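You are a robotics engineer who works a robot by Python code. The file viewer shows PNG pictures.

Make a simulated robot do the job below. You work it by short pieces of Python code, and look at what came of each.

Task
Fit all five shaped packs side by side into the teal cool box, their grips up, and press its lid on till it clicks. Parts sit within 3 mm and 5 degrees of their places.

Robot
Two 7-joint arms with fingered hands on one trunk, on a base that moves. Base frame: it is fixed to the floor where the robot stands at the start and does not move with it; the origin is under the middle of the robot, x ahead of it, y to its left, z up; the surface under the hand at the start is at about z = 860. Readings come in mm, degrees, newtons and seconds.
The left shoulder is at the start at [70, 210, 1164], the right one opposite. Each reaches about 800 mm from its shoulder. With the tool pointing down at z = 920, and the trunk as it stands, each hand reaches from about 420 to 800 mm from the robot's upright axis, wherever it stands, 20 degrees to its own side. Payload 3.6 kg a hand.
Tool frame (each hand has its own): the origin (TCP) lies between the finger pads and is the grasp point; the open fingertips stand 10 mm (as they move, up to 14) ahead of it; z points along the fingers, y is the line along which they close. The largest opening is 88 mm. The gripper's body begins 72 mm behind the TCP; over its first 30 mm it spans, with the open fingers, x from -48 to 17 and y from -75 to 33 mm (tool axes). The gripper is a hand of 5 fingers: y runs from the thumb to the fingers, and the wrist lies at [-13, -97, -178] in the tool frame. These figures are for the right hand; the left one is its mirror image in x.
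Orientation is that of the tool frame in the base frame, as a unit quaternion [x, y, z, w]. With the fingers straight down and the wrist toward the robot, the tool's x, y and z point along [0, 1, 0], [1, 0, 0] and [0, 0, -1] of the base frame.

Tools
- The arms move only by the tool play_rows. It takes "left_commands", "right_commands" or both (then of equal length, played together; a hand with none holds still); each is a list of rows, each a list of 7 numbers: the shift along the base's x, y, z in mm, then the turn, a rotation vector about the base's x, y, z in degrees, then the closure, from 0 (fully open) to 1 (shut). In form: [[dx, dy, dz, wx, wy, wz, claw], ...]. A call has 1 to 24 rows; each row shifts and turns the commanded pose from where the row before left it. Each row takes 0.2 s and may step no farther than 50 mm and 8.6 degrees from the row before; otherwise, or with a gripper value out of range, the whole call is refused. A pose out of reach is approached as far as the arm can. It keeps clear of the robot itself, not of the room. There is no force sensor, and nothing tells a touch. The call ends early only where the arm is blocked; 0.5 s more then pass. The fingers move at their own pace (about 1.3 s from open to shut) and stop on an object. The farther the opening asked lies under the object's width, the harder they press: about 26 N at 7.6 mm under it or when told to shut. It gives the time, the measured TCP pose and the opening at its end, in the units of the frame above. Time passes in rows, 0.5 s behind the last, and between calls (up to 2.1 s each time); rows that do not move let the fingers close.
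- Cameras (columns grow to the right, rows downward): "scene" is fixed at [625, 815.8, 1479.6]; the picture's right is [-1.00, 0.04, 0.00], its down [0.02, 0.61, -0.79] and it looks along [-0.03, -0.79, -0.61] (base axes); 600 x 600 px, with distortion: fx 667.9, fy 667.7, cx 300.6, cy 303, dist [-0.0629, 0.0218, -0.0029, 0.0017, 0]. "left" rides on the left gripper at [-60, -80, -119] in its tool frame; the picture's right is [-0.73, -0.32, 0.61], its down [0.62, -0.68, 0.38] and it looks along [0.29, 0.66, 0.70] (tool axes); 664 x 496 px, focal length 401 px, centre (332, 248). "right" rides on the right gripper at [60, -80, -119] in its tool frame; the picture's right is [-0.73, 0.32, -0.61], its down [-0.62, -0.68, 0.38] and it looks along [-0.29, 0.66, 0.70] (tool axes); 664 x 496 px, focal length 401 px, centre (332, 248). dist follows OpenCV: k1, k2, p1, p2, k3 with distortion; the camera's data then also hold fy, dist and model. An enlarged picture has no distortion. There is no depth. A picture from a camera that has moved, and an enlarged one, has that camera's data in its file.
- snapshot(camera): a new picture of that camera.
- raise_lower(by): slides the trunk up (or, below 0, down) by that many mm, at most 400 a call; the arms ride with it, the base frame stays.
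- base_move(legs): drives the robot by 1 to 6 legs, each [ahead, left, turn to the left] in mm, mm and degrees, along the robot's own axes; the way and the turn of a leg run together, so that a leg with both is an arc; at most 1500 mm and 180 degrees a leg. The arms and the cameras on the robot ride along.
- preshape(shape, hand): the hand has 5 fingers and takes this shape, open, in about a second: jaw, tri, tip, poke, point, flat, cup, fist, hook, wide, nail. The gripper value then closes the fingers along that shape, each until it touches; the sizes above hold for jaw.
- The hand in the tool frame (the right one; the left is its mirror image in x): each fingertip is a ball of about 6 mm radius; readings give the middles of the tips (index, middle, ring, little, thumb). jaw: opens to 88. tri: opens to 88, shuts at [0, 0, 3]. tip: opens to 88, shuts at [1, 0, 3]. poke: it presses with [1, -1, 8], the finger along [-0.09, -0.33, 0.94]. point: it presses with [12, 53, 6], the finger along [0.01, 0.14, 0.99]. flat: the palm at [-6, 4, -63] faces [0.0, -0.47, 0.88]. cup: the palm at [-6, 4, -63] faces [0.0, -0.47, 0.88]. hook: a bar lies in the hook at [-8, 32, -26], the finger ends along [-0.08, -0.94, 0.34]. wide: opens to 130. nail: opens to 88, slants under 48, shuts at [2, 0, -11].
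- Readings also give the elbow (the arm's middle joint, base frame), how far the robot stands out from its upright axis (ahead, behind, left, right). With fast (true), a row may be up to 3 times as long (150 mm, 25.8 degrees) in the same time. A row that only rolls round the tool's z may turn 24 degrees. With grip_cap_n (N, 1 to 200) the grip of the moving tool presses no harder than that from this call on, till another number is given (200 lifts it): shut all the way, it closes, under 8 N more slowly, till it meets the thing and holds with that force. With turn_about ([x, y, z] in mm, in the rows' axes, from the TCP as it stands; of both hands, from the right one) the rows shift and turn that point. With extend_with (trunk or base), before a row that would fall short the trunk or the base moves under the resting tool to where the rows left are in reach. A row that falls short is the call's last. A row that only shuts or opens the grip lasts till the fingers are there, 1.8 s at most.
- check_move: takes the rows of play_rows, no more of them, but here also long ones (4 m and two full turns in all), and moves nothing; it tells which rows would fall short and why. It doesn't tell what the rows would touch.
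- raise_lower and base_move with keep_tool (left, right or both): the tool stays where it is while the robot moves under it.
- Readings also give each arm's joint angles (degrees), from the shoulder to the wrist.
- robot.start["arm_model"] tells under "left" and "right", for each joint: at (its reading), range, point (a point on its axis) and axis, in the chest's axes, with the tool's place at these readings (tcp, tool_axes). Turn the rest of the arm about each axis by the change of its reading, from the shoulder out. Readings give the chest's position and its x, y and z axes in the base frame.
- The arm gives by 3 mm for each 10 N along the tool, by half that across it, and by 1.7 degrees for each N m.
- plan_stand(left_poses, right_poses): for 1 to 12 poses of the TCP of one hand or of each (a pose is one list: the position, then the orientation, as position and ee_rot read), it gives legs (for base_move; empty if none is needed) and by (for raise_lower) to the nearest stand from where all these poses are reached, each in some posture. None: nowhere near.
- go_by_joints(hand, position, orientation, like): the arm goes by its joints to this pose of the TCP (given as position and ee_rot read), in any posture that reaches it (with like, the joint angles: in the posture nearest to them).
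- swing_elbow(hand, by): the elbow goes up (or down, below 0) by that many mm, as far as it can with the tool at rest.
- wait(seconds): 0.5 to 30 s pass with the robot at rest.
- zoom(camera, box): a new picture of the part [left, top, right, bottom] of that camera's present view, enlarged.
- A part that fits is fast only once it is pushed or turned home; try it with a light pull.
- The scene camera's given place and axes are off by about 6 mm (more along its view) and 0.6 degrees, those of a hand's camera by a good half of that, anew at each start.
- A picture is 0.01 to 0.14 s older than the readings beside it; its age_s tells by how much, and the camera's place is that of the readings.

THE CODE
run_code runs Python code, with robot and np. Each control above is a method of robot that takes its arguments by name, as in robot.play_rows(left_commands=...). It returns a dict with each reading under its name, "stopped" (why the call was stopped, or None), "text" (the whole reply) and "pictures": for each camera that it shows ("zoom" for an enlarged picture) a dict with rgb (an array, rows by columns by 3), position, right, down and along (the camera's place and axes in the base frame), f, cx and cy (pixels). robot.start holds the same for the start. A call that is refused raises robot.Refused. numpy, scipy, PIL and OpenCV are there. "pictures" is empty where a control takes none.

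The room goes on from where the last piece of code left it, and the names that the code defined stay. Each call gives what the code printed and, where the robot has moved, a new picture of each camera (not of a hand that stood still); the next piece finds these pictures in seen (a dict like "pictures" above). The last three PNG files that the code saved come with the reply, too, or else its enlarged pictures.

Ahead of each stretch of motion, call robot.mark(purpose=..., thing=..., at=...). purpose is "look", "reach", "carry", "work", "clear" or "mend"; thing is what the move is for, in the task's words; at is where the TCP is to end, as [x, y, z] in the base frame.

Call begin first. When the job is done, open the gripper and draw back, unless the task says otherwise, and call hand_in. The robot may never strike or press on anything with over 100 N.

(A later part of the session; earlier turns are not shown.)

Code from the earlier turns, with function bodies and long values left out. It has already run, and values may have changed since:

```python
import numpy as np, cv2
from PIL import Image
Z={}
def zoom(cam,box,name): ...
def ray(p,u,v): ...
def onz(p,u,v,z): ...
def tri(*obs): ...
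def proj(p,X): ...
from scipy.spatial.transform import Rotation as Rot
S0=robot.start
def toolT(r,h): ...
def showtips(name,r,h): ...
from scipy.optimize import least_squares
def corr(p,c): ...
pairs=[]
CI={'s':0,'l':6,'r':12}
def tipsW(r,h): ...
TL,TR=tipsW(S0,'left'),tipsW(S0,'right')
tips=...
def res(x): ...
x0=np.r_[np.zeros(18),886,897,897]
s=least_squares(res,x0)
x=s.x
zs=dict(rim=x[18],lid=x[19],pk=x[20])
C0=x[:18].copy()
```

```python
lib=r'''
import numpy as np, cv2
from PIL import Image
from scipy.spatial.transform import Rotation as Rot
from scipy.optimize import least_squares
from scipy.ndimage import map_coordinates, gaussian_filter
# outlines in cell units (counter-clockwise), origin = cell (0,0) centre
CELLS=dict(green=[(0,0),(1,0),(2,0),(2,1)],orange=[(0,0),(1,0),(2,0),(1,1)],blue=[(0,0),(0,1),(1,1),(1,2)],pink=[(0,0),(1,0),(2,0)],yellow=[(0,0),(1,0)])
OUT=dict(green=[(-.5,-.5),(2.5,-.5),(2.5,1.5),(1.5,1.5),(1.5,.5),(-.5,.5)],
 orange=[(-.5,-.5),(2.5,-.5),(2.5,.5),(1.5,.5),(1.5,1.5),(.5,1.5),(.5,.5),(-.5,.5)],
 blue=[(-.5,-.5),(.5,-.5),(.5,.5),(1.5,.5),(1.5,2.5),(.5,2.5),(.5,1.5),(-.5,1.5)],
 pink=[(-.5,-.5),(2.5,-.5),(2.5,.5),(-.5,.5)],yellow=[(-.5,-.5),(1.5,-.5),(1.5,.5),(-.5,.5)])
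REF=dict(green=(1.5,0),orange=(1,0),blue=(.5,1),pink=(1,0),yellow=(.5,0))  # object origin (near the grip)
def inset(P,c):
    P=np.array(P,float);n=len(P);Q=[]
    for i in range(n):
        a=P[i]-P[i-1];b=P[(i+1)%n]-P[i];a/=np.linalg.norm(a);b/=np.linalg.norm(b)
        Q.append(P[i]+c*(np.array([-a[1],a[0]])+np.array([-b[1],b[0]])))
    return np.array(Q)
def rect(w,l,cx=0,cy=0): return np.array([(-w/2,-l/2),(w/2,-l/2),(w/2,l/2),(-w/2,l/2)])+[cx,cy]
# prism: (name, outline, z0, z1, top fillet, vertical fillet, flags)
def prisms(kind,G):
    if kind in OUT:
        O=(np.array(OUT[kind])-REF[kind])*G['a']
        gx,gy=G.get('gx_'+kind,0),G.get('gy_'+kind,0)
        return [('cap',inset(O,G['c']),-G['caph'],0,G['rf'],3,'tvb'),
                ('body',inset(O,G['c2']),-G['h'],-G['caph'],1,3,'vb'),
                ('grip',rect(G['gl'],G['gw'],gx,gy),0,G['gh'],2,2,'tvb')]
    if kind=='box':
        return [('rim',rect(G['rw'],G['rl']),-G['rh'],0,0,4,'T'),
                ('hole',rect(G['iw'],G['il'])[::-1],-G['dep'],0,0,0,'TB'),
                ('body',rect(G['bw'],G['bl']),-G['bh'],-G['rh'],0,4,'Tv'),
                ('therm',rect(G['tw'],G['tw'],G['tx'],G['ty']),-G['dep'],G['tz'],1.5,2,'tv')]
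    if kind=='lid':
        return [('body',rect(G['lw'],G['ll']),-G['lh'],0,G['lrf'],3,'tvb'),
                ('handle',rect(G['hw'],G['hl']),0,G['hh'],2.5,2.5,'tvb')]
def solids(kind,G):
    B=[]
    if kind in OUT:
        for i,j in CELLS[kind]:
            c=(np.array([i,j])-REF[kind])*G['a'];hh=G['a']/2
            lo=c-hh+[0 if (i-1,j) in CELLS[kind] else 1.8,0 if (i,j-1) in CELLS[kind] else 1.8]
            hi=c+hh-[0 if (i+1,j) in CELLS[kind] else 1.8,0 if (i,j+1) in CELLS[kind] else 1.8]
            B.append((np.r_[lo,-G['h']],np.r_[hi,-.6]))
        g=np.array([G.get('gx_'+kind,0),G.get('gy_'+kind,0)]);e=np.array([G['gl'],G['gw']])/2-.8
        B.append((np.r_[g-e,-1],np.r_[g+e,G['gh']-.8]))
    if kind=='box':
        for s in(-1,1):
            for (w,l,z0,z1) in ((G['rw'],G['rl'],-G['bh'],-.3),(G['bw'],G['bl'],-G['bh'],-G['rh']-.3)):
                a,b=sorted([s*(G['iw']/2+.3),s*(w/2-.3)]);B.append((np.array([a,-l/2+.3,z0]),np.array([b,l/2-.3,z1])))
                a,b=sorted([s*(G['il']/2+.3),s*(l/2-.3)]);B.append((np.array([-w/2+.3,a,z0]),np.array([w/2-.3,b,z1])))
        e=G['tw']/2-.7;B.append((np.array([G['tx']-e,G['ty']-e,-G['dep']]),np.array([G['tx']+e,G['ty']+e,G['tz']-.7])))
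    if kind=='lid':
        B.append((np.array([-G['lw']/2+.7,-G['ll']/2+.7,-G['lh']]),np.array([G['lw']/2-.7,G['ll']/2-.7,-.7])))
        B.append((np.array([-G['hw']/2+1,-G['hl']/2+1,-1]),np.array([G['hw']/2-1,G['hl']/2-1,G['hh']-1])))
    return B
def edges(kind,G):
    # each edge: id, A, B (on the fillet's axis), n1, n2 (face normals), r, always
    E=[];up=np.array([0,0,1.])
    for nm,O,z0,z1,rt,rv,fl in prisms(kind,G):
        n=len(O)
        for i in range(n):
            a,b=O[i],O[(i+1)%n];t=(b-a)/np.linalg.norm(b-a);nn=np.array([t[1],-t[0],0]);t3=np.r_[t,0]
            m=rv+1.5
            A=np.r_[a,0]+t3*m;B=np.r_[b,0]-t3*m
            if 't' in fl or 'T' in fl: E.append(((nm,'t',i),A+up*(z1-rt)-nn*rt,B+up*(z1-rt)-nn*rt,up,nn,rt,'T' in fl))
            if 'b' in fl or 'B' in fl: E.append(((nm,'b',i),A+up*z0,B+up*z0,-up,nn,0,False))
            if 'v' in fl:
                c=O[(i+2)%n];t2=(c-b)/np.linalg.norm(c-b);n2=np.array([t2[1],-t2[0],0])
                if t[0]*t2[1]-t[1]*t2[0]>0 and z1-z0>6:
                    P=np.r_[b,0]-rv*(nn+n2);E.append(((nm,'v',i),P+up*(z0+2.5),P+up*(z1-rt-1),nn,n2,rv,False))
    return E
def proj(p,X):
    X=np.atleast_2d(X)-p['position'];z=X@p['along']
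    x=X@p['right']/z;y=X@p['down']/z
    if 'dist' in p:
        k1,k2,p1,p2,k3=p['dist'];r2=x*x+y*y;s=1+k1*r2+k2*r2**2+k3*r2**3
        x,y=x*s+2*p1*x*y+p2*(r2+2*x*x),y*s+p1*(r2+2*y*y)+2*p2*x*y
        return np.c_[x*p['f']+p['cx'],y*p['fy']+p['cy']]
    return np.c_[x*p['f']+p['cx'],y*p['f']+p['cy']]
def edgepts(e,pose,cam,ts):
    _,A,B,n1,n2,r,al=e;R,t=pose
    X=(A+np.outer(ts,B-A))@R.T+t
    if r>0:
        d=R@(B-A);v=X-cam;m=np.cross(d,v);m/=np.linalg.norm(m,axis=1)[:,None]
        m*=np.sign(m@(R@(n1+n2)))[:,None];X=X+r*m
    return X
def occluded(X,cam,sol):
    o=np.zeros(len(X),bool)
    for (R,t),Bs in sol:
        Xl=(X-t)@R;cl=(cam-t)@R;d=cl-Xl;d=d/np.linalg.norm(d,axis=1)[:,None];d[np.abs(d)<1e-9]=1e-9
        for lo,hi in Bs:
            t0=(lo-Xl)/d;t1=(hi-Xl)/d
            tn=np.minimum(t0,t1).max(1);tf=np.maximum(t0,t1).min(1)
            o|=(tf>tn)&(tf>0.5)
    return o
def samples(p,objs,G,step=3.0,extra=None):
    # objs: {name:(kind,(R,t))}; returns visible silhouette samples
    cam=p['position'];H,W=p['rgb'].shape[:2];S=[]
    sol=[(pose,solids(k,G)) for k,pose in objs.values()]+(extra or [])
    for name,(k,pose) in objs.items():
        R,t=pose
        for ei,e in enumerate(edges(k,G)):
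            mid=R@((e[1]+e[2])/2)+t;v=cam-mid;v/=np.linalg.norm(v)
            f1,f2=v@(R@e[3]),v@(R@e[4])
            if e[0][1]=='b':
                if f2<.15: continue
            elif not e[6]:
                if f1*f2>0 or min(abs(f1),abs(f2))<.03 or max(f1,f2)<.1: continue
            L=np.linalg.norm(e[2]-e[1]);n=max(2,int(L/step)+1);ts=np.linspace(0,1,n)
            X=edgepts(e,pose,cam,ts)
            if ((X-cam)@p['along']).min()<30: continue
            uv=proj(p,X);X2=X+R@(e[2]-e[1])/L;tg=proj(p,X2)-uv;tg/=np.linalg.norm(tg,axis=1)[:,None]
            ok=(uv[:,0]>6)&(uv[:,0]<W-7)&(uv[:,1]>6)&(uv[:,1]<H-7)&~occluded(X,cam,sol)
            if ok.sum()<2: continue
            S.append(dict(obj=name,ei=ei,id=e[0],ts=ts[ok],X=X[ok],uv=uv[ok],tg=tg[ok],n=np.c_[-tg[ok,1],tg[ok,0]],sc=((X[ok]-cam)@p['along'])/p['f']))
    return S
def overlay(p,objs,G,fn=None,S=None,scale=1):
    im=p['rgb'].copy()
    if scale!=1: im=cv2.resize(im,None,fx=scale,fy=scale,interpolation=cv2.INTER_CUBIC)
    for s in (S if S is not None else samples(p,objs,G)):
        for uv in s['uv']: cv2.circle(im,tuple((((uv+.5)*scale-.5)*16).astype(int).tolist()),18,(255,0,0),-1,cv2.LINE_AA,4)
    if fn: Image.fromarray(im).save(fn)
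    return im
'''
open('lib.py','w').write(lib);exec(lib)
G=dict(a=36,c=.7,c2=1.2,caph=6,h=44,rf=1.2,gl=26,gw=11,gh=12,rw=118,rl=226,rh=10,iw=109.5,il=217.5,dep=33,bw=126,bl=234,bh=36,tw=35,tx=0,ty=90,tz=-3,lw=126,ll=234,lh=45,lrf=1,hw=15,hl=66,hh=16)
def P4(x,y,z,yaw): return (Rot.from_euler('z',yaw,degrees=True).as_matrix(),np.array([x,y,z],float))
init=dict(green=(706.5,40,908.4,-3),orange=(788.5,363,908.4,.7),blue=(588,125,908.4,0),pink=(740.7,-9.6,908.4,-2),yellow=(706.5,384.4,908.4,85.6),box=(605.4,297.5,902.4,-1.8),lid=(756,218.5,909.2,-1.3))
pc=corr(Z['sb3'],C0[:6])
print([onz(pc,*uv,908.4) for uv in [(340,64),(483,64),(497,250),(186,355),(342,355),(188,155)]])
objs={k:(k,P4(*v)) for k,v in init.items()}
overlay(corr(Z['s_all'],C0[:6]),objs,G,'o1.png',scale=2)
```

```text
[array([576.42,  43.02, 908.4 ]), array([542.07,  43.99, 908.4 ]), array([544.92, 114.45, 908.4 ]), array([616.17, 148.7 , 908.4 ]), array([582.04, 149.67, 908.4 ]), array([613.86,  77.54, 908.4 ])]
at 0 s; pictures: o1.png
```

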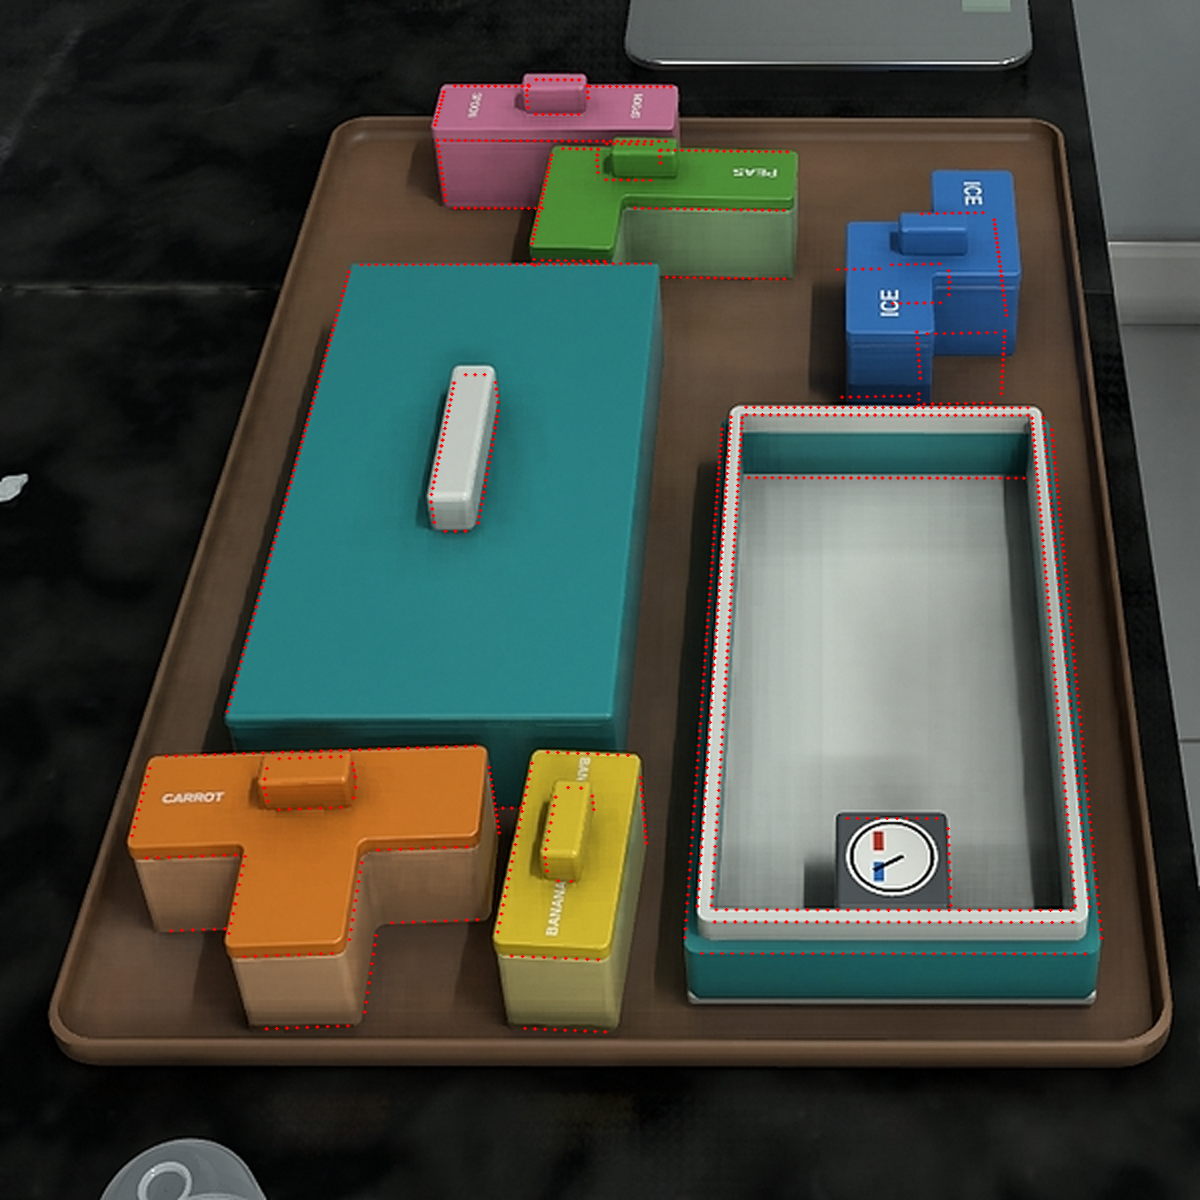

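```python
lib2=r'''
HUE=dict(green=(50,14),orange=(13,7),blue=(106,9),pink=(165,12),yellow=(27,7),lid=(90,9))
def prep(p):
    if 'lab' not in p:
        f=p['rgb'].astype(np.float32)
        p['lab']=np.stack([gaussian_filter(np.sqrt(f[...,c]+4)*12,0.9) for c in range(3)],-1)
        p['hsv']=cv2.cvtColor(cv2.GaussianBlur(p['rgb'],(0,0),1),cv2.COLOR_RGB2HSV)
def measure(p,s,rng,kind):
    prep(p);H,W=p['rgb'].shape[:2]
    N=int(np.clip(np.ceil(rng/np.median(s['sc'])),2,30));k=np.arange(-N-1,N+1.01,.5)
    pr=0
    for w in(-2,-1,0,1,2):
        P=s['uv'][:,None]+s['n'][:,None]*k[None,:,None]+w*s['tg'][:,None]
        pr=pr+np.stack([map_coordinates(p['lab'][...,c],[P[...,1],P[...,0]],order=1,mode='nearest') for c in range(3)],-1)/5
    g=np.linalg.norm(pr[:,2:]-pr[:,:-2],axis=-1);kk=k[1:-1]
    pk=(g[:,1:-1]>=g[:,2:])&(g[:,1:-1]>g[:,:-2])
    sc=np.where(pk,g[:,1:-1],0)*np.exp(-.5*(kk[1:-1]/(N*.9))**2)
    j=sc.argmax(1)+1;i=np.arange(len(j));a,b,c=g[i,j-1],g[i,j],g[i,j+1]
    d=kk[j]+.25*(a-c)/np.minimum(a-2*b+c,-1e-6).clip(None,-1e-6)
    ok=(sc.max(1)>0)&(b>2.0)&(np.abs(d)<=N)
    m=s['uv']+s['n']*d[:,None]
    if kind in HUE and s['id'][0]!='handle':
        good=np.zeros(len(m),bool)
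        for sg in(-1,1):
            q=np.round(m+sg*3*s['n']).astype(int);h=p['hsv'][q[:,1].clip(0,H-1),q[:,0].clip(0,W-1)].astype(float)
            dh=np.abs((h[:,0]-HUE[kind][0]+90)%180-90);good|=(dh<HUE[kind][1])&(h[:,1]>(45 if s['id'][0]=='body' else 70))
        ok&=good
    if 'mask' in p:
        q=np.round(m).astype(int);ok&=~p['mask'][q[:,1].clip(0,H-1),q[:,0].clip(0,W-1)]
    return m,ok,b
def corr(p,c):
    q=dict(p)
    if 'Rc' not in p:
        U,_,Vt=np.linalg.svd(np.c_[p['right'],p['down'],p['along']]);p['Rc']=U@Vt
    Rc=p['Rc'];q['position']=np.array(p['position'],float)+Rc@c[:3]
    q['right'],q['down'],q['along']=(Rc@Rot.from_rotvec(np.radians(c[3:6])).as_matrix()).T
    return q
def pose6(v): return (Rot.from_rotvec(np.radians([v[4],v[5],0])).as_matrix()@Rot.from_euler('z',v[3],degrees=True).as_matrix(),np.array(v[:3],float))
def vcam(v,X):
    q=corr(v['p'],X['cam_'+v['cam']])
    if v.get('nz'):   # noise of the tool reading at this stop, about the TCP
        n=X[v['nz']];Rn=Rot.from_rotvec(np.radians(n[3:])).as_matrix();c=v['tcp']
        q['position']=Rn@(q['position']-c)+c+n[:3]
        for a in('right','down','along'): q[a]=Rn@q[a]
    return q
def getG(X): return {k[2:]:float(v[0]) for k,v in X.items() if k.startswith('G_')}
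def spose(key,X):
    v=X[key].copy()
    if key in ZREF: v[2]+=ZREF[key](X)
    return pose6(v)
def vobjs(v,X): return {n:(n,spose(key,X)) for n,key in v['objs'].items()}
def match(v,X,rng):
    q=vcam(v,X);G=getG(X);M=[]
    for s in samples(q,vobjs(v,X),G,step=v.get('step',3.0),extra=v.get('extra')):
        if v.get('only') and s['obj'] not in v['only']: continue
        if (s['obj'],)+s['id'][:2] in SKIP or ('*',)+s['id'][:2] in SKIP: continue
        m,ok,b=measure(v['p'],s,rng,s['obj'])
        if ok.sum()>=2:
            w=np.minimum(b[ok]/8,1)/np.sqrt(max(1,ok.sum()/4))/np.hypot(.15,.35*s['sc'][ok])
            if s['id'][1]=='b' or (s['id'][0]=='body' and s['obj'] in OUT): w=w*.4
            M.append(dict(obj=s['obj'],ei=s['ei'],id=s['id'],ts=s['ts'][ok],m=m[ok],n=s['n'][ok],sc=s['sc'][ok],w=w))
    v['M']=M
def vres(v,X,raw=False):
    q=vcam(v,X);G=getG(X);E={};r=[np.zeros(0)];O=vobjs(v,X)
    for m in v['M']:
        if m['obj'] not in E: E[m['obj']]=edges(m['obj'],G)
        P=edgepts(E[m['obj']][m['ei']],O[m['obj']][1],q['position'],m['ts'])
        d=((proj(q,P)-m['m'])*m['n']).sum(1)*m['sc']
        r.append(d if raw else d*m['w'])
    return np.concatenate(r)
def deps(v):
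    o={m['obj'] for m in v['M']};d={'cam_'+v['cam'],v.get('nz')}|{v['objs'][k] for k in o}
    return d,o
def gdep(k,o):
    k=k[2:]
    if k in('z0','h','bh','dep','lh'): return True
    if k in('rw','rl','rh','iw','il','bw','bl','tw','tx','ty','tz'): return 'box' in o
    if k in('lw','ll','lrf','hw','hl','hh'): return 'lid' in o
    if '_' in k: return k.split('_')[1] in o
    return len(o&set(OUT))>0
def fit(views,X,PR,free,rngs=(3,2,1.2,.8),extra=None,cau=.3,verbose=True,its=2):
    # PR[key]=(mean,sigma); sigma 0 = fixed
    idx=[(k,i) for k in free for i in range(len(X[k])) if PR[k][1][i]>0];n=len(idx)
    for rng in rngs:
        for v in views: match(v,X,rng)
        for it in range(its):
            Hh=np.zeros((n,n));g=np.zeros(n);allr=[]
            for v in views:
                if not v['M']: continue
                r=vres(v,X);w0=np.concatenate([m['w'] for m in v['M']]);raw=r/w0;allr.append(raw)
                w=1/(1+(raw/max(cau,rng*.3))**2);d,o=deps(v);cols=[];J=[]
                for j,(k,i) in enumerate(idx):
                    if k in d or (k.startswith('G_') and gdep(k,o)):
                        X[k][i]+=1e-3;J.append((vres(v,X)-r)/1e-3);X[k][i]-=1e-3;cols.append(j)
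                if not cols: continue
                J=np.array(J).T;Hh[np.ix_(cols,cols)]+=J.T@(J*w[:,None]);g[cols]+=J.T@(w*r)
            if extra:
                r=extra(X);J=[]
                for k,i in idx: X[k][i]+=1e-3;J.append((extra(X)-r)/1e-3);X[k][i]-=1e-3
                J=np.array(J).T;Hh+=J.T@J;g+=J.T@r
            for j,(k,i) in enumerate(idx):
                Hh[j,j]+=1/PR[k][1][i]**2;g[j]+=(X[k][i]-PR[k][0][i])/PR[k][1][i]**2
            dx=-np.linalg.solve(Hh,g)
            for j,(k,i) in enumerate(idx): X[k][i]+=dx[j]
        allr=np.concatenate(allr)
        if verbose: print('rng',rng,'n',len(allr),'median|r| %.3f'%np.median(np.abs(allr)),'step %.2f'%np.abs(dx).max())
    sd=np.sqrt(np.diag(np.linalg.inv(Hh)));SD={k:np.zeros(len(X[k])) for k in free}
    for j,(k,i) in enumerate(idx): SD[k][i]=sd[j]
    return SD
def showv(v,X,scale=1):
    q=vcam(v,X);im=overlay(q,vobjs(v,X),getG(X),scale=scale)
    return im
def montage(ims,fn,cols=2):
    h=max(i.shape[0] for i in ims);w=max(i.shape[1] for i in ims);rows=-(-len(ims)//cols)
    M=np.zeros((rows*h,cols*w,3),np.uint8)
    for k,i in enumerate(ims): M[k//cols*h:k//cols*h+i.shape[0],k%cols*w:k%cols*w+i.shape[1]]=i
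    Image.fromarray(M).save(fn)
'''
open('lib2.py','w').write(lib2);exec(lib2)
SKIP=set();ZREF={}
X={};PR={}
def addp(k,v,s,m=None):
    X[k]=np.array(v,float).reshape(-1);PR[k]=(np.array(v if m is None else m,float).reshape(-1),np.array(s,float).reshape(-1))
addp('cam_s',C0[:6],[6,6,8,.6,.6,.6],np.zeros(6));addp('cam_l',C0[6:12],[3.5]*3+[.35]*3,np.zeros(6));addp('cam_r',C0[12:],[3.5]*3+[.35]*3,np.zeros(6))
G.update(gh=14,hh=19,gx_green=-6,gy_green=0,z0=864.4,tz=-2,c2=1.5)
for k,v in G.items(): addp('G_'+k,v,3 if k not in('rf','lrf') else 0)
addp('G_z0',864.4,10)
init['blue']=(579.3,96.3,908.4,-2)
for k,v in init.items():
    addp(k+'0',[v[0],v[1],0,v[3],0,0],[10,10,0,5,0,0])
    ZREF[k+'0']=(lambda X:X['G_z0'][0]+X['G_h'][0]) if k in OUT else (lambda X:X['G_z0'][0]+X['G_lh'][0]) if k=='lid' else (lambda X:X['G_z0'][0]+X['G_bh'][0])
addp('G_bh',38,0)
PR['box0'][1][2]=3;PR['lid0'][1][2]=0
state={k:k+'0' for k in init}
def zq(cam,box): return robot.zoom(camera=cam,box=[int(b) for b in box])['pictures']['zoom']
V0=[]
for box in [(160,260,290,390),(260,285,370,395),(235,440,385,590),(75,450,185,560),(150,450,260,560),(110,330,260,480),(240,355,380,495)]:
    V0.append(dict(p=zq('scene',box),cam='s',objs=dict(state)))
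for box in [(345,140,465,230),(375,190,495,280),(400,260,530,357),(500,120,664,242),(390,60,550,180),(500,0,664,122)]:
    V0.append(dict(p=zq('left',box),cam='l',objs=dict(state)))
for box in [(10,60,190,195),(110,105,270,235),(0,0,180,135)]:
    V0.append(dict(p=zq('right',box),cam='r',objs=dict(state)))
TIPS=[(Z[n],n[0],P,uv,1.0) for n,P,uv in tips]
def tipres(X):
    r=[]
    for p,c,P,uv,sg in TIPS:
        q=corr(p,X['cam_'+c]);d=(P-q['position'])@q['along'];r+=list((proj(q,P)[0]-uv)*d/q['f']/sg)
    return np.array(r)
import time;t=time.time()
SD=fit(V0,X,PR,list(X),rngs=(3,2,1.2),extra=tipres)
print(time.time()-t)
for k in X: print(k,X[k],SD[k])
print(tipres(X))
montage([showv(v,X) for v in V0[:4]],'o1.png');montage([showv(v,X) for v in V0[7:13]],'o2.png');montage([showv(v,X) for v in V0[13:]+V0[5:6]],'o3.png')
```

```text
rng 3 n 3789 median|r| 0.159 step 1.41
rng 2 n 3900 median|r| 0.102 step 0.44
rng 1.2 n 3876 median|r| 0.088 step 0.20
27.225865602493286
cam_s [-8.02 -2.35  1.25  1.07 -0.11 -0.37] [1.49 0.59 2.1  0.03 0.08 0.07]
cam_l [-5.16 -3.15  1.8  -0.25  0.35  0.  ] [1.35 0.6  0.56 0.07 0.06 0.07]
cam_r [-2.11  2.43  2.76 -0.05 -0.18  0.  ] [0.58 0.6  0.81 0.1  0.1  0.09]
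G_a [36.15] [0.09]
G_c [0.53] [0.04]
G_c2 [1.21] [0.08]
G_caph [6.] [0.]
G_h [44.21] [0.15]
G_rf [1.2] [0.]
G_gl [27.71] [0.1]
G_gw [12.14] [0.08]
G_gh [14.08] [0.1]
G_rw [117.76] [0.28]
G_rl [226.29] [0.52]
G_rh [11.48] [0.12]
G_iw [109.17] [0.26]
G_il [217.82] [0.5]
G_dep [31.61] [0.17]
G_bw [125.78] [0.3]
G_bl [231.62] [0.54]
G_bh [38.] [0.]
G_tw [32.13] [0.12]
G_tx [-1.42] [0.07]
G_ty [88.42] [0.21]
G_tz [-0.83] [0.13]
G_lw [125.7] [0.33]
G_ll [233.81] [0.54]
G_lh [44.87] [0.19]
G_lrf [1.] [0.]
G_hw [15.65] [0.09]
G_hl [69.97] [0.18]
G_hh [18.32] [0.13]
G_gx_green [-7.47] [0.1]
G_gy_green [-0.01] [0.07]
G_z0 [864.21] [0.8]
green0 [706.44  39.02   0.    -3.54   0.     0.  ] [0.65 0.6  0.   0.13 0.   0.  ]
orange0 [788.71 363.85   0.     0.7    0.     0.  ] [1.09 0.84 0.   0.12 0.   0.  ]
blue0 [579.26  95.15   0.    -1.65   0.     0.  ] [0.47 0.67 0.   0.14 0.   0.  ]
pink0 [741.48 -10.28   0.    -1.84   0.     0.  ] [0.72 0.6  0.   0.15 0.   0.  ]
yellow0 [706.76 384.59   0.    84.94   0.     0.  ] [0.96 0.92 0.   0.16 0.   0.  ]
box0 [605.37 298.3    1.01  -1.74   0.     0.  ] [0.68 0.85 0.16 0.1  0.   0.  ]
lid0 [756.2  218.39   0.    -1.35   0.     0.  ] [0.87 0.66 0.   0.11 0.   0.  ]
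[ 0.84 -0.28  0.09 -1.14 -0.37  0.91 -0.87  0.15  0.73  0.34 -0.49 -0.29
 -0.16 -0.05 -0.51  0.8   1.46 -1.  ]
at 0 s; pictures: o1.png, o2.png, o3.png
```

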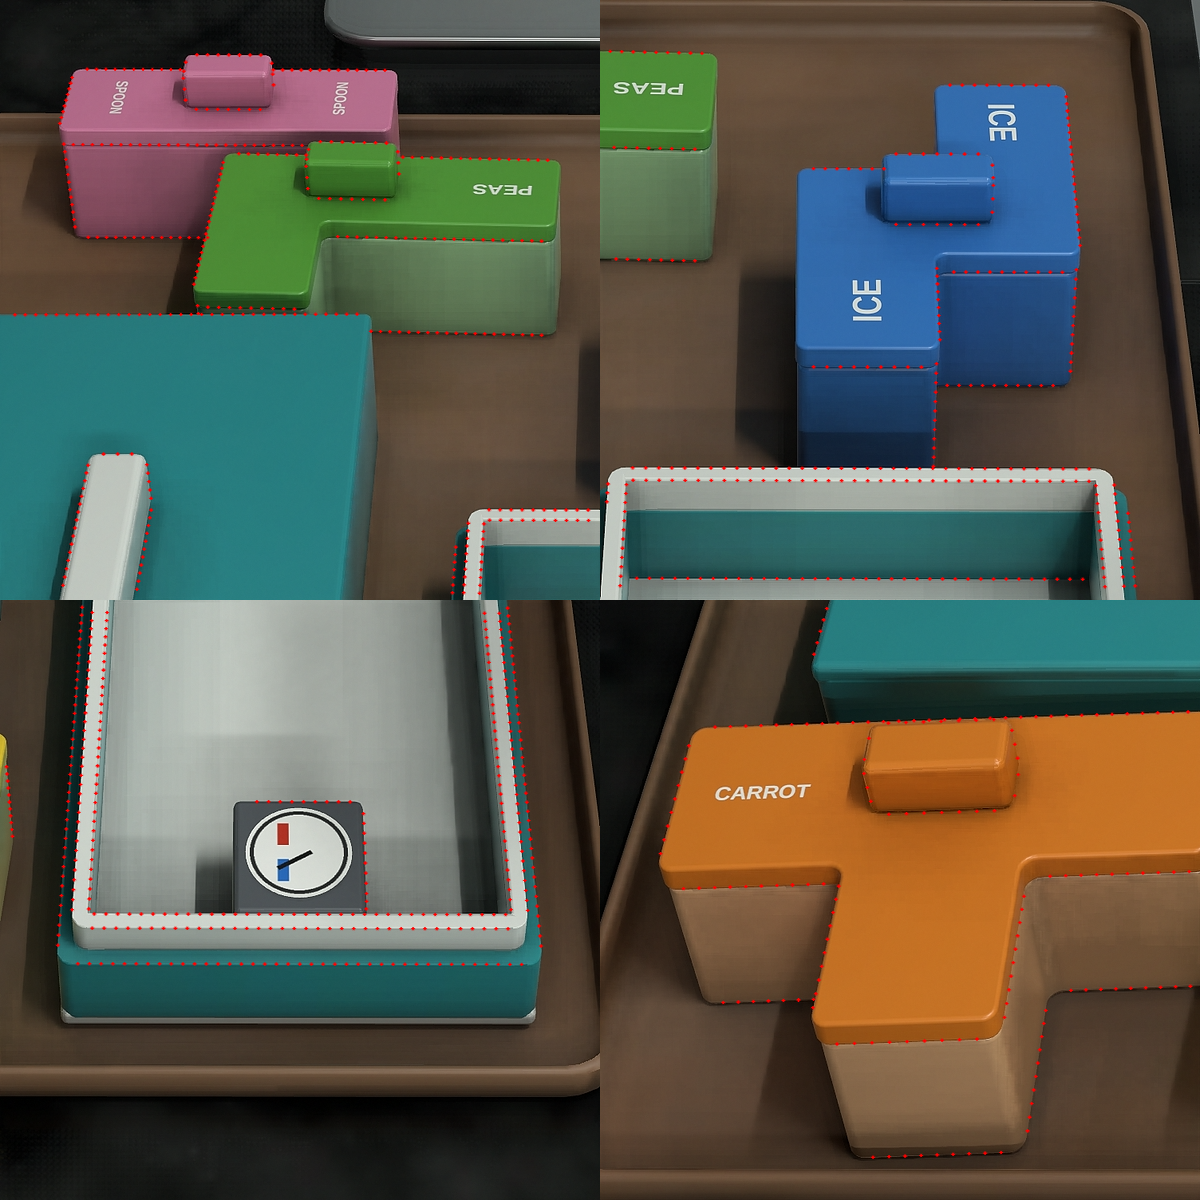

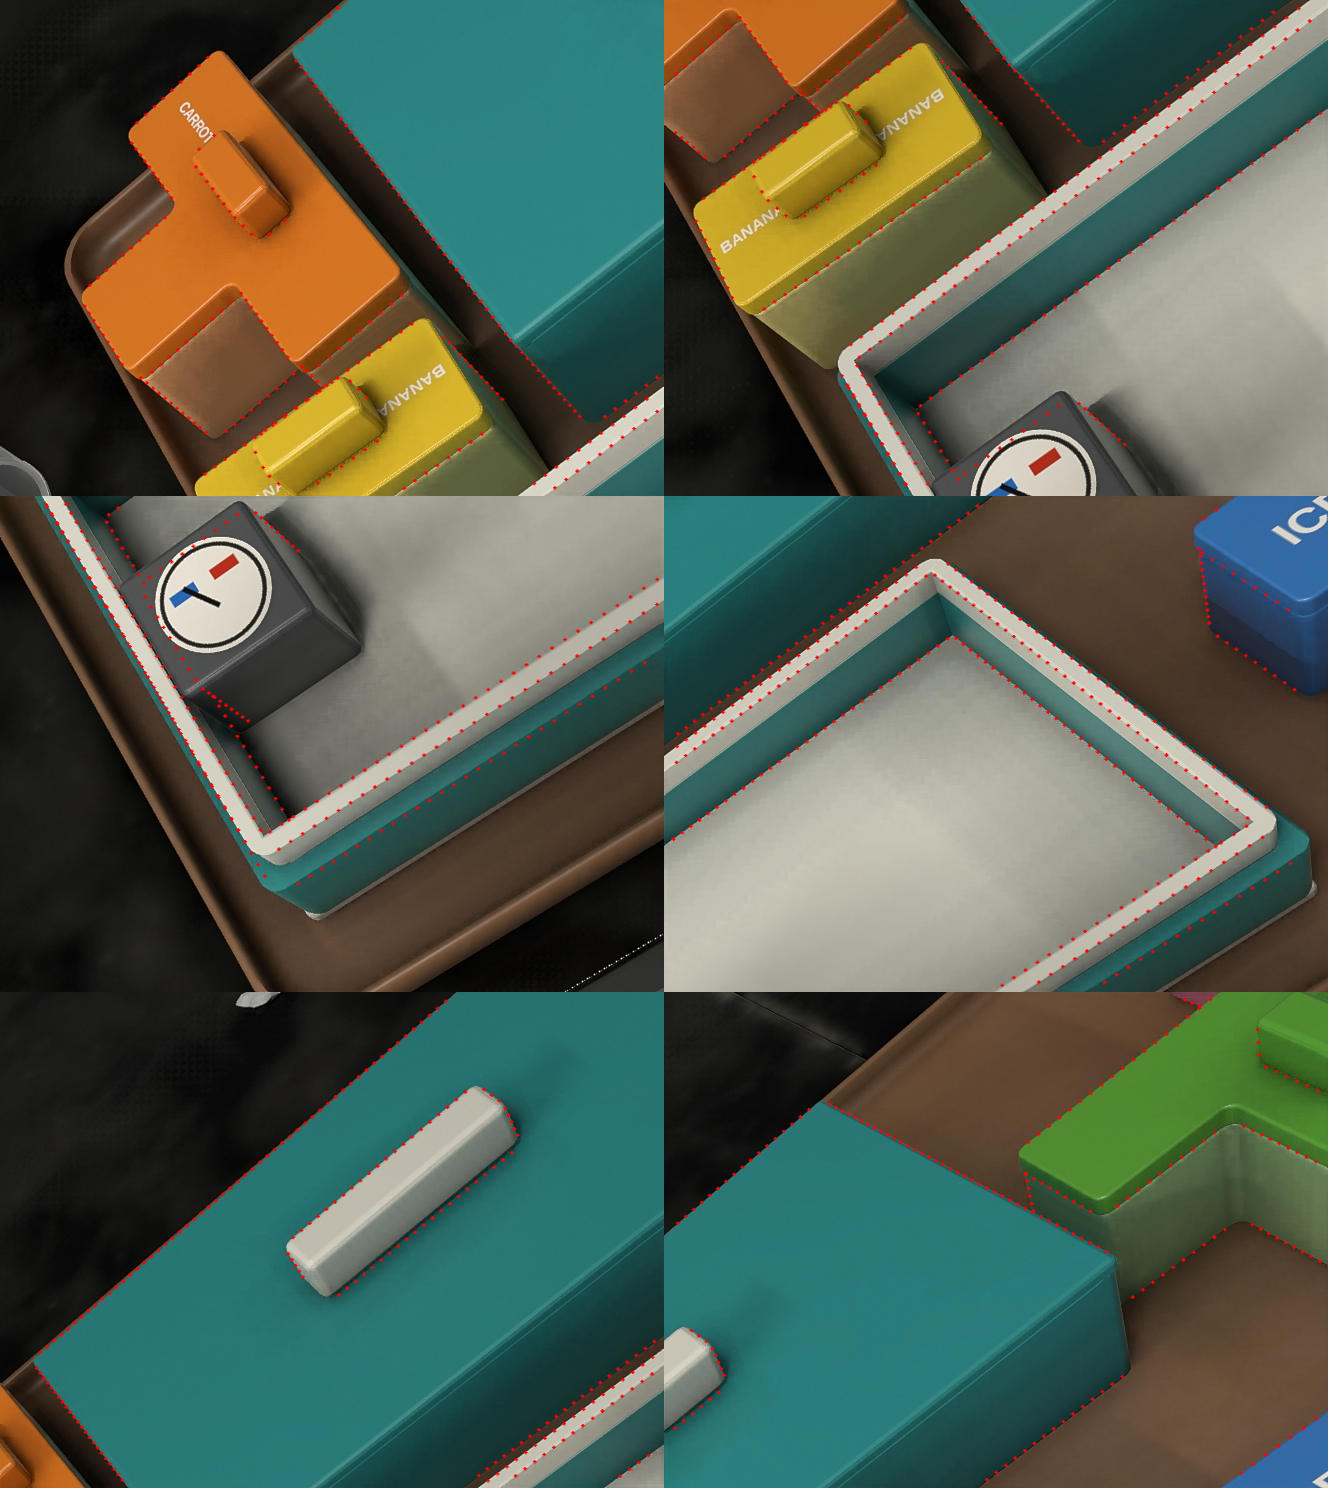

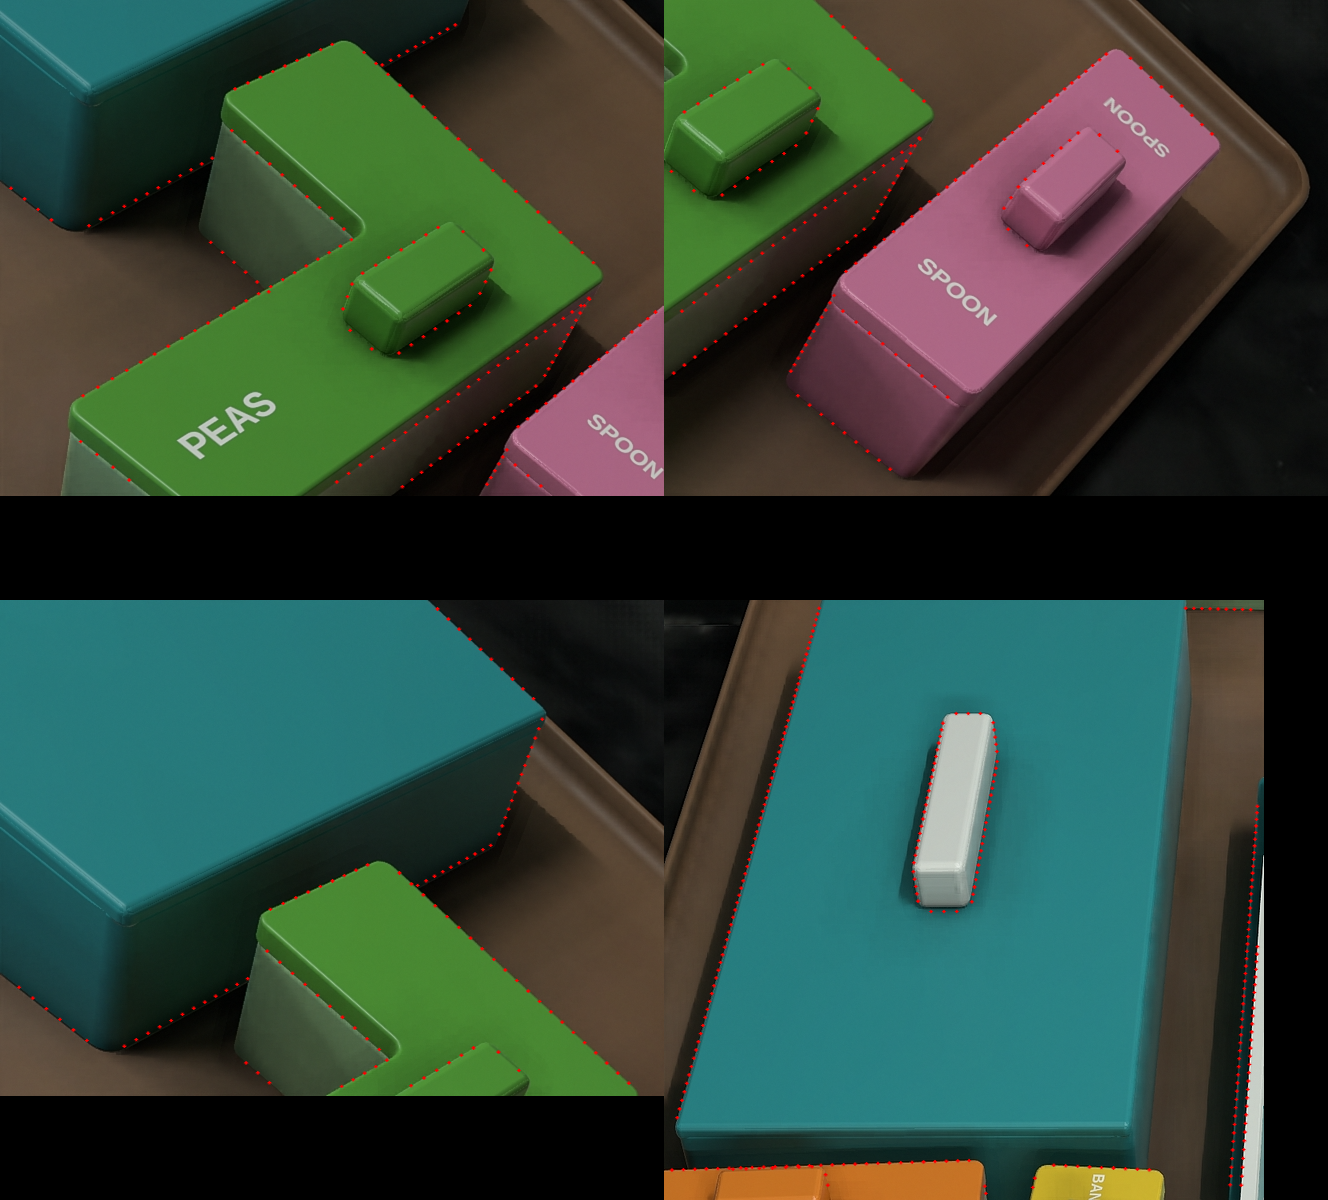

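```python
base_yaw=dict(green=0,orange=0,blue=0,pink=0,yellow=90)
def placements(k):
    out=[];seen_=set()
    for rot in (0,90,-90,180):
        yaw=base_yaw[k]+rot;c,s=round(np.cos(np.radians(yaw))),round(np.sin(np.radians(yaw)))
        M=np.array([[c,-s],[s,c]]);C=np.array(CELLS[k])@M.T;ref=M@np.array(REF[k])
        for dx in range(-3,6):
            for dy in range(-3,9):
                D=C+[dx,dy];fs=frozenset(map(tuple,D.tolist()))
                if D[:,0].min()>=0 and D[:,0].max()<=2 and D[:,1].min()>=0 and D[:,1].max()<=5 and (1,5) not in fs and fs not in seen_:
                    seen_.add(fs);out.append((fs,rot,ref+[dx,dy]))
    return out
PL={k:placements(k) for k in CELLS};sols=[]
def rec(ks,used,cur):
    if not ks: sols.append(dict(cur));return
    for pl in PL[ks[0]]:
        if not(pl[0]&used): cur[ks[0]]=pl;rec(ks[1:],used|pl[0],cur)
rec(list(CELLS),frozenset(),{})
for i,s in enumerate(sols):
    print(i,{k:(v[1],v[2].tolist()) for k,v in s.items()})
    for r in range(6): print('   ',' '.join(next((k[0].upper() for k,v in s.items() if (c,r) in v[0]),'#') for c in (2,1,0)))
ps=corr(S0['pictures']['scene'],X['cam_s'])
print('counter edge',[onz(ps,*uv,860) for uv in [(411,598),(375,320),(350,170)]])
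print('base front',[onz(ps,*uv,z) for uv in [(468,480),(488,598)] for z in (200,300)])
for uv in [(101,595),(290,245),(275,180),(167,200),(155,160)]: print(uv,onz(ps,*uv,870))
```

```text
0 {'green': (-90, [0.0, 1.5]), 'orange': (90, [2, 2]), 'blue': (0, [1.5, 4.0]), 'pink': (0, [1, 0]), 'yellow': (0, [0.0, 4.5])}
    P P P
    O G G
    O O G
    O B G
    B B Y
    B # Y
counter edge [array([511.22, 471.87, 860.  ]), array([494.02,  28.4 , 860.  ]), array([ 485.02, -485.74,  860.  ])]
base front [array([ 198.02, -184.4 ,  200.  ]), array([ 231.98, -106.51,  300.  ]), array([224.78, 115.4 , 200.  ]), array([256.65, 169.88, 300.  ])]
(101, 595) [814.55 467.14 870.  ]
(290, 245) [ 618.02 -171.8   870.  ]
(275, 180) [ 643.91 -422.14  870.  ]
(167, 200) [ 852.52 -342.39  870.  ]
(155, 160) [ 902.32 -525.5   870.  ]
at 0 s; pictures: none, as the robot has not moved
```

```python
sol=sols[0]
def Rpsi(psi): return Rot.from_euler('z',psi,degrees=True).as_matrix()@np.array([[0,1,0],[1,0,0],[0,0,-1.]])
def gripW(k,pose):
    G=getG(X);R,t=pose;return t+R@np.array([G.get('gx_'+k,0),G.get('gy_'+k,0),0])
def target(k,boxkey=None):
    G=getG(X);Rb,tb=spose(boxkey or state['box'],X);_,rot,ref=sol[k]
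    t=tb+Rb@np.r_[(np.array(ref)-[1,2.5])*G['a'],G['h']-G['dep']]
    return Rb@Rot.from_euler('z',base_yaw[k]+rot,degrees=True).as_matrix(),t
def yawof(R): return np.degrees(np.arctan2(R[1,0],R[0,0]))
HAND=dict(orange='left',yellow='left',pink='right',green='right',blue='right')
DPSI=dict(orange=-90,yellow=-90,pink=90,green=90,blue=90,lid=0)
def graspT(k,pose,h,dz=10):
    R=Rpsi(yawof(pose[0])+DPSI[k]);return gripW(k,pose)+[0,0,dz]+R[:,0]*(2 if h=='right' else -2),R
POSES={'left':[],'right':[]}
for k,h in HAND.items():
    for nm,pose in(('pick',spose(state[k],X)),('place',target(k))):
        p,R=graspT(k,pose,h);print(k,h,nm,p,round(yawof(pose[0])+DPSI[k],1));POSES[h].append((k+nm,p,R))
lp=spose('lid0',X);bp=spose('box0',X)
POSES['right']+=[('lidpick',lp[1]+[0,0,11],Rpsi(-1.35)),('lidplace',bp[1]+[0,0,45],Rpsi(-1.7))]
f=lambda L:[list(p)+list(Rot.from_matrix(R).as_quat()) for _,p,R in L]
print(robot.plan_stand(left_poses=f(POSES['left']),right_poses=f(POSES['right']))['text'])
AM=S0['arm_model']
def fk(h,q):
    m=AM[h];R=np.eye(3);t=np.zeros(3);pts=[]
    for i in range(7):
        a=np.array(m['axis'][i]);p=np.array(m['point'][i]);pts.append(R@p+t)
        Ri=Rot.from_rotvec(a/np.linalg.norm(a)*np.radians(q[i]-m['at'][i])).as_matrix()
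        t=R@(p-Ri@p)+t;R=R@Ri
    return R@np.array(m['tcp'])+t,R@np.array(m['tool_axes']).T,pts
def ik(h,p,R,chest,q0,wq=.02):
    rg=np.array(AM[h]['range'])
    def r(q):
        P,Q,_=fk(h,q);return np.r_[P+chest-p,np.degrees(Rot.from_matrix(Q@R.T).as_rotvec())*5,wq*(q-q0),.3*np.maximum(0,np.abs(q-rg.mean(1))-(rg[:,1]-rg[:,0])/2+15)*.2]
    s=least_squares(r,np.clip(q0,rg[:,0]+1,rg[:,1]-1),bounds=(rg[:,0],rg[:,1]))
    return s.x,np.linalg.norm(s.fun[:6]),fk(h,s.x)[2][3]+chest
for chest in ([180,170,1164],[160,200,1164],[180,200,1220]):
    print(chest)
    for h in POSES:
        q=np.array(AM[h]['at'])
        for n,p,R in POSES[h]:
            q,e,el=ik(h,p,R,np.array(chest),q);print('  ',h,n,q.round(),round(e,1),el.round())
pl=corr(S0['pictures']['left'],X['cam_l'])
print('bucket',[onz(pl,*uv,z) for uv in [(562,343),(640,352)] for z in(150,300)])
```

```text
orange left pick [786.71 363.82 918.41] -89.3
orange left place [640.9  277.13 925.81] -1.7
yellow left pick [706.58 382.59 918.41] -5.1
yellow left place [571.37 369.67 925.81] -1.7
pink right pick [739.48 -10.22 918.41] 88.2
pink right place [600.62 208.01 925.81] 88.3
green right pick [696.99  39.6  918.41] 86.5
green right place [568.41 272.73 925.81] -1.7
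blue right pick [577.26  95.21 918.41] 88.3
blue right place [623.09 352.02 925.81] 88.3
legs: [[225.0, 225.0, 0.0]]
by: 100.0
[180, 170, 1164]
   left orangepick [-66. 147.  36.  75. 164. -49. -90.] 47.0 [ 500.  532. 1252.]
   left orangeplace [-47. 147.   9. 131. 164.  31. -18.] 118.7 [ 457.  542. 1320.]
   left yellowpick [-47. 147.   6. 114. 164.  14. -20.] 63.4 [ 455.  544. 1322.]
   left yellowplace [-36. 147.  -8. 144. 164.  38. -22.] 64.1 [ 420.  549. 1355.]
   right pinkpick [ 116.   37. -147.  109. -112.    6. -172.] 134.7 [ 485. -215. 1255.]
   right pinkplace [ 114.   18. -130.  115.  -90.   15. -172.] 30.7 [ 526. -117. 1270.]
   right greenpick [ 119.   33. -147.  114. -105.    6. -172.] 99.1 [ 491. -197. 1272.]
   right greenplace [ 119.  -12. -121.  112. -109.   67.  -49.] 0.0 [ 513.   44. 1294.]
   right bluepick [ 124.   31. -147.  128. -100.    7. -172.] 39.1 [ 487. -184. 1296.]
   right blueplace [  99.    1. -111.   91.  -90.   31. -172.] 34.0 [ 552.  -20. 1201.]
   right lidpick [ 101.    5. -117.   83. -116.   62.  -87.] 0.0 [ 552.  -41. 1209.]
   right lidplace [ 115.  -10. -117.  102. -107.   70.  -61.] 0.0 [ 522.   39. 1278.]
[160, 200, 1164]
   left orangepick [-66. 147.  38.  77. 164. -45. -88.] 65.4 [ 480.  561. 1253.]
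   left orangeplace [-52. 147.  14. 126. 164.  29. -18.] 135.2 [ 449.  570. 1306.]
   left yellowpick [-51. 147.  11. 110. 164.  13. -20.] 79.3 [ 446.  571. 1308.]
   left yellowplace [-39. 147.  -3. 141. 164.  37. -20.] 82.1 [ 411.  577. 1346.]
   right pinkpick [ 115.   40. -147.  107. -115.    5. -172.] 151.4 [ 460. -196. 1245.]
   right pinkplace [ 120.   17. -140.  116.  -90.    6. -172.] 44.0 [ 496.  -85. 1295.]
   right greenpick [ 118.   36. -147.  112. -109.    7. -172.] 116.0 [ 465. -181. 1262.]
   right greenplace [ 118.   -5. -123.  115. -113.   66.  -51.] 0.0 [ 503.   41. 1292.]
   right bluepick [ 123.   35. -147.  127. -104.    9. -172.] 57.6 [ 458. -176. 1284.]
   right blueplace [ 101.    5. -115.   94.  -90.   28. -172.] 43.9 [ 531.  -12. 1213.]
   right lidpick [ 102.    7. -120.   82. -114.   57.  -90.] 0.0 [ 530.  -26. 1217.]
   right lidplace [ 115.   -5. -119.  104. -109.   68.  -63.] 0.0 [ 508.   39. 1280.]
[180, 200, 1220]
   left orangepick [-66. 147.  34.  84. 164. -37. -90.] 78.9 [ 500.  563. 1307.]
   left orangeplace [-65. 147.  18. 127. 164.  42. -23.] 126.0 [ 496.  569. 1308.]
   left yellowpick [-59. 147.  12. 111. 164.  22. -22.] 72.1 [ 486.  571. 1329.]
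   left yellowplace [-54. 147.   1. 141. 164.  50. -23.] 71.3 [ 473.  576. 1349.]
   right pinkpick [  95.   30. -147.   58. -164.  -54. -120.] 78.8 [ 521. -153. 1220.]
   right pinkplace [ 116.   11. -147.  108. -163.   -9. -100.] 0.1 [ 531.  -54. 1332.]
   right greenpick [ 103.   34. -147.   86. -164.  -29. -120.] 71.9 [ 509. -169. 1257.]
   right greenplace [ 111.  -10. -128.  114. -120.   67.  -42.] 0.0 [ 531.   66. 1311.]
   right bluepick [ 113.   36. -147.  124. -111.    8. -172.] 37.8 [ 493. -180. 1300.]
   right blueplace [ 100.    1. -123.   92.  -90.   19. -172.] 29.6 [ 553.    8. 1256.]
   right lidpick [  97.    7. -124.   84. -122.   56.  -82.] 0.0 [ 554.  -23. 1244.]
   right lidplace [ 109.   -8. -123.  105. -117.   69.  -54.] 0.0 [ 537.   56. 1301.]
bucket [array([681.2 , 342.48, 150.  ]), array([641.26, 340.1 , 300.  ]), array([576.74, 221.85, 150.  ]), array([550.14, 234.87, 300.  ])]
at 0 s; pictures: scene
```

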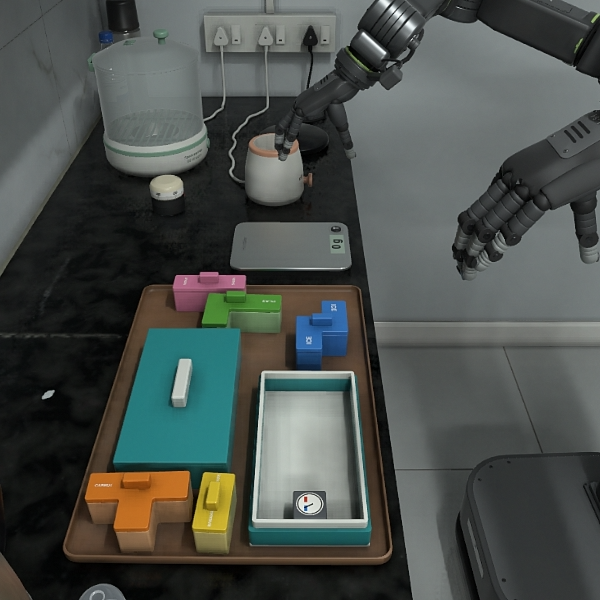

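```python
def rodr(a,th):
    K=np.array([[0,-a[2],a[1]],[a[2],0,-a[0]],[-a[1],a[0],0]]);return np.eye(3)+np.sin(th)*K+(1-np.cos(th))*K@K
ARM={h:dict(a=[np.array(a)/np.linalg.norm(a) for a in AM[h]['axis']],p=np.array(AM[h]['point']),at=np.array(AM[h]['at']),rg=np.array(AM[h]['range']),tcp=np.array(AM[h]['tcp']),R=np.array(AM[h]['tool_axes']).T) for h in AM}
def fkj(h,q):
    m=ARM[h];R=np.eye(3);t=np.zeros(3);pts=[];ax=[]
    for i in range(7):
        p=m['p'][i];pts.append(R@p+t);ax.append(R@m['a'][i]);Ri=rodr(m['a'][i],np.radians(q[i]-m['at'][i]));t=R@(p-Ri@p)+t;R=R@Ri
    P=R@m['tcp']+t;pts=np.array(pts);ax=np.array(ax)
    return P,R@m['R'],pts,np.vstack([np.cross(ax,P-pts).T,ax.T*200])*np.pi/180
def ik2(h,p,R,chest,q,its=60,null=.15):
    rg=ARM[h]['rg'];q=np.array(q,float)
    for it in range(its):
        P,Q,pts,J=fkj(h,q);e=np.r_[p-chest-P,Rot.from_matrix(R@Q.T).as_rotvec()*200]
        Ji=J.T@np.linalg.inv(J@J.T+.02*np.eye(6));u=(q-rg.mean(1))/((rg[:,1]-rg[:,0])/2)
        dq=Ji@e+(np.eye(7)-Ji@J)@(-u**7*60*null*(it<its-5))
        q=np.clip(q+dq*min(1,20/max(1e-6,np.abs(dq).max())),rg[:,0],rg[:,1])
    return q,np.linalg.norm(e),pts[3]+chest,np.minimum(q-rg[:,0],rg[:,1]-q).min()
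rs=np.random.RandomState(0)
for chest in ([200,180,1164],[200,180,1264]):
  print(chest)
  for h in POSES:
    for n,p,R in POSES[h]:
        L=[]
        for tr in range(14):
            q0=rs.uniform(ARM[h]['rg'][:,0]*.7,ARM[h]['rg'][:,1]*.7)
            q,e,el,mg=ik2(h,p,R,np.array(chest),q0)
            if e<1 and not any(np.abs(q-l[0]).max()<45 for l in L): L.append((q,el,mg))
        print(' ',h,n)
        for q,el,mg in sorted(L,key=lambda l:-l[2])[:3]: print('       ',q.round(),el.round(),round(mg))
```

```text
[200, 180, 1164]
  left orangepick
        [  90.   38. -104.   63.  -46.   65.  103.] [ 528.  554. 1157.] 16
        [ 81.  38. -87.  63. 120. -70. -72.] [ 523.  556. 1127.] 11
  left orangeplace
        [ 104.   39. -118.  131.   46.  -72.  102.] [ 517.  563. 1214.] 9
  left yellowpick
        [ 70.  60. -80. 120.  46. -68.  61.] [ 438.  639. 1108.] 13
  left yellowplace
  right pinkpick
        [  95.   47. -111.   81.  -47.   56.  109.] [ 498. -235. 1176.] 25
        [ 78.  48. -84.  81. 115. -67. -63.] [ 489. -240. 1120.] 14
        [113. -15. 145.  81.  80.  78.  39.] [ 552.   31. 1263.] 2
  right pinkplace
        [ 73.  32. -82. 114.  82. -58. -10.] [ 531. -170. 1086.] 23
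        [  62.   30.  -70.  114. -103.   68.  168.] [ 520. -161. 1044.] 4
  right greenpick
        [ 82.  50. -91.  96. -69.  57. 130.] [ 484. -248. 1132.] 24
        [ 73.  50. -78.  96. 105. -63. -47.] [ 480. -246. 1104.] 18
        [ 111.   42. -133.   96.  145.  -38.  -69.] [ 502. -219. 1234.] 14
  right greenplace
        [ 118.  -10. -120.  117.   69.  -70.  134.] [ 536.   49. 1292.] 11
  right bluepick
        [ 66.  54. -76. 125.  89. -59. -23.] [ 455. -263. 1088.] 19
        [ 58.  53. -67. 125. -93.  63. 157.] [ 450. -259. 1065.] 15
        [ 120.   41. -141.  125.  -57.   20.  140.] [ 490. -217. 1269.] 6
  right blueplace
        [ 65.   3. -72.  89.  70. -68. -10.] [ 550.  -19. 1043.] 13
        [  65.    3.  -72.   89. -110.   68.  170.] [ 550.  -19. 1043.] 2
  right lidpick
        [  99.    9. -114.   90. -120.   66.  -85.] [ 572.  -51. 1204.] 15
        [  98.    9. -112.   90.   59.  -67.   94.] [ 573.  -53. 1197.] 14
  right lidplace
        [ 117.  -10. -117.  107.   73.  -70.  124.] [ 538.   47. 1288.] 11
[200, 180, 1264]
  left orangepick
        [ 69.  33. -82.  53. -64.  67.  98.] [ 524.  531. 1171.] 14
        [ 69.  33. -82.  53. 116. -67. -81.] [ 524.  531. 1170.] 14
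        [ 90. -11. 135.  53.  91.  79.  46.] [ 572.  350. 1245.] 2
  left orangeplace
        [  86.   37. -119.  123. -151.   71.  -75.] [ 525.  555. 1233.] 10
        [  79.   40. -112.  123.   28.  -74.   99.] [ 514.  565. 1207.] 7
  left yellowpick
        [ 59.  56. -84. 112.  33. -58.  66.] [ 437.  628. 1168.] 23
        [  71.   56.  -99.  112. -147.   55. -107.] [ 452.  627. 1198.] 17
  left yellowplace
        [ 19.  60. -53. 139.  15. -78.  68.] [ 339.  645. 1108.] 3
  right pinkpick
        [ 72.  44. -92.  73. -61.  57. 106.] [ 496. -223. 1189.] 24
        [ 59.  42. -71.  73. 104. -66. -70.] [ 483. -218. 1148.] 15
        [ 97. -15. 140.  73.  90.  77.  35.] [ 569.   31. 1281.] 4
  right pinkplace
        [ 64.  31. -89. 107.  75. -49. -16.] [ 518. -164. 1143.] 32
        [ 107.    9. -144.  107.    1.    2.   93.] [ 566.  -65. 1334.] 3
        [ 109.    8. -146.  107. -132.   -3. -132.] [ 565.  -57. 1339.] 1
  right greenpick
        [ 58.  45. -74.  89. -82.  58. 125.] [ 472. -229. 1146.] 23
        [ 52.  44. -65.  89.  93. -63. -55.] [ 465. -224. 1127.] 18
        [104. -23. 147.  89.  95.  71.  29.] [ 553.   74. 1310.] 0
  right greenplace
        [  97.  -11. -126.  110.   52.  -76.  137.] [ 563.   53. 1285.] 5
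  right bluepick
        [  43.   49.  -67.  117. -103.   58.  148.] [ 427. -246. 1112.] 23
        [ 41.  49. -64. 117.  76. -59. -33.] [ 423. -244. 1104.] 22
  right blueplace
        [ 65.   4. -88.  81.  73. -50. -13.] [ 546.  -23. 1134.] 27
        [  47.   -0.  -65.   81. -123.   67.  157.] [ 501.   -4. 1065.] 14
        [ 102.  -13. -138.   81.  -21.   10.  129.] [ 560.   54. 1304.] 9
  right lidpick
        [  85.    7. -115.   82. -133.   63.  -82.] [ 573.  -40. 1226.] 18
        [  79.    9. -106.   82.   42.  -68.   92.] [ 567.  -51. 1198.] 13
        [ 27. -14. -29.  82. -18. -81.  32.] [ 423.   57. 1014.] 0
  right lidplace
        [ 101.  -13. -124.  101. -122.   71.  -51.] [ 558.   61. 1303.] 10
        [  98.  -11. -122.  101.   56.  -74.  127.] [ 562.   54. 1292.] 7
at 0 s; pictures: none, as the robot has not moved
```

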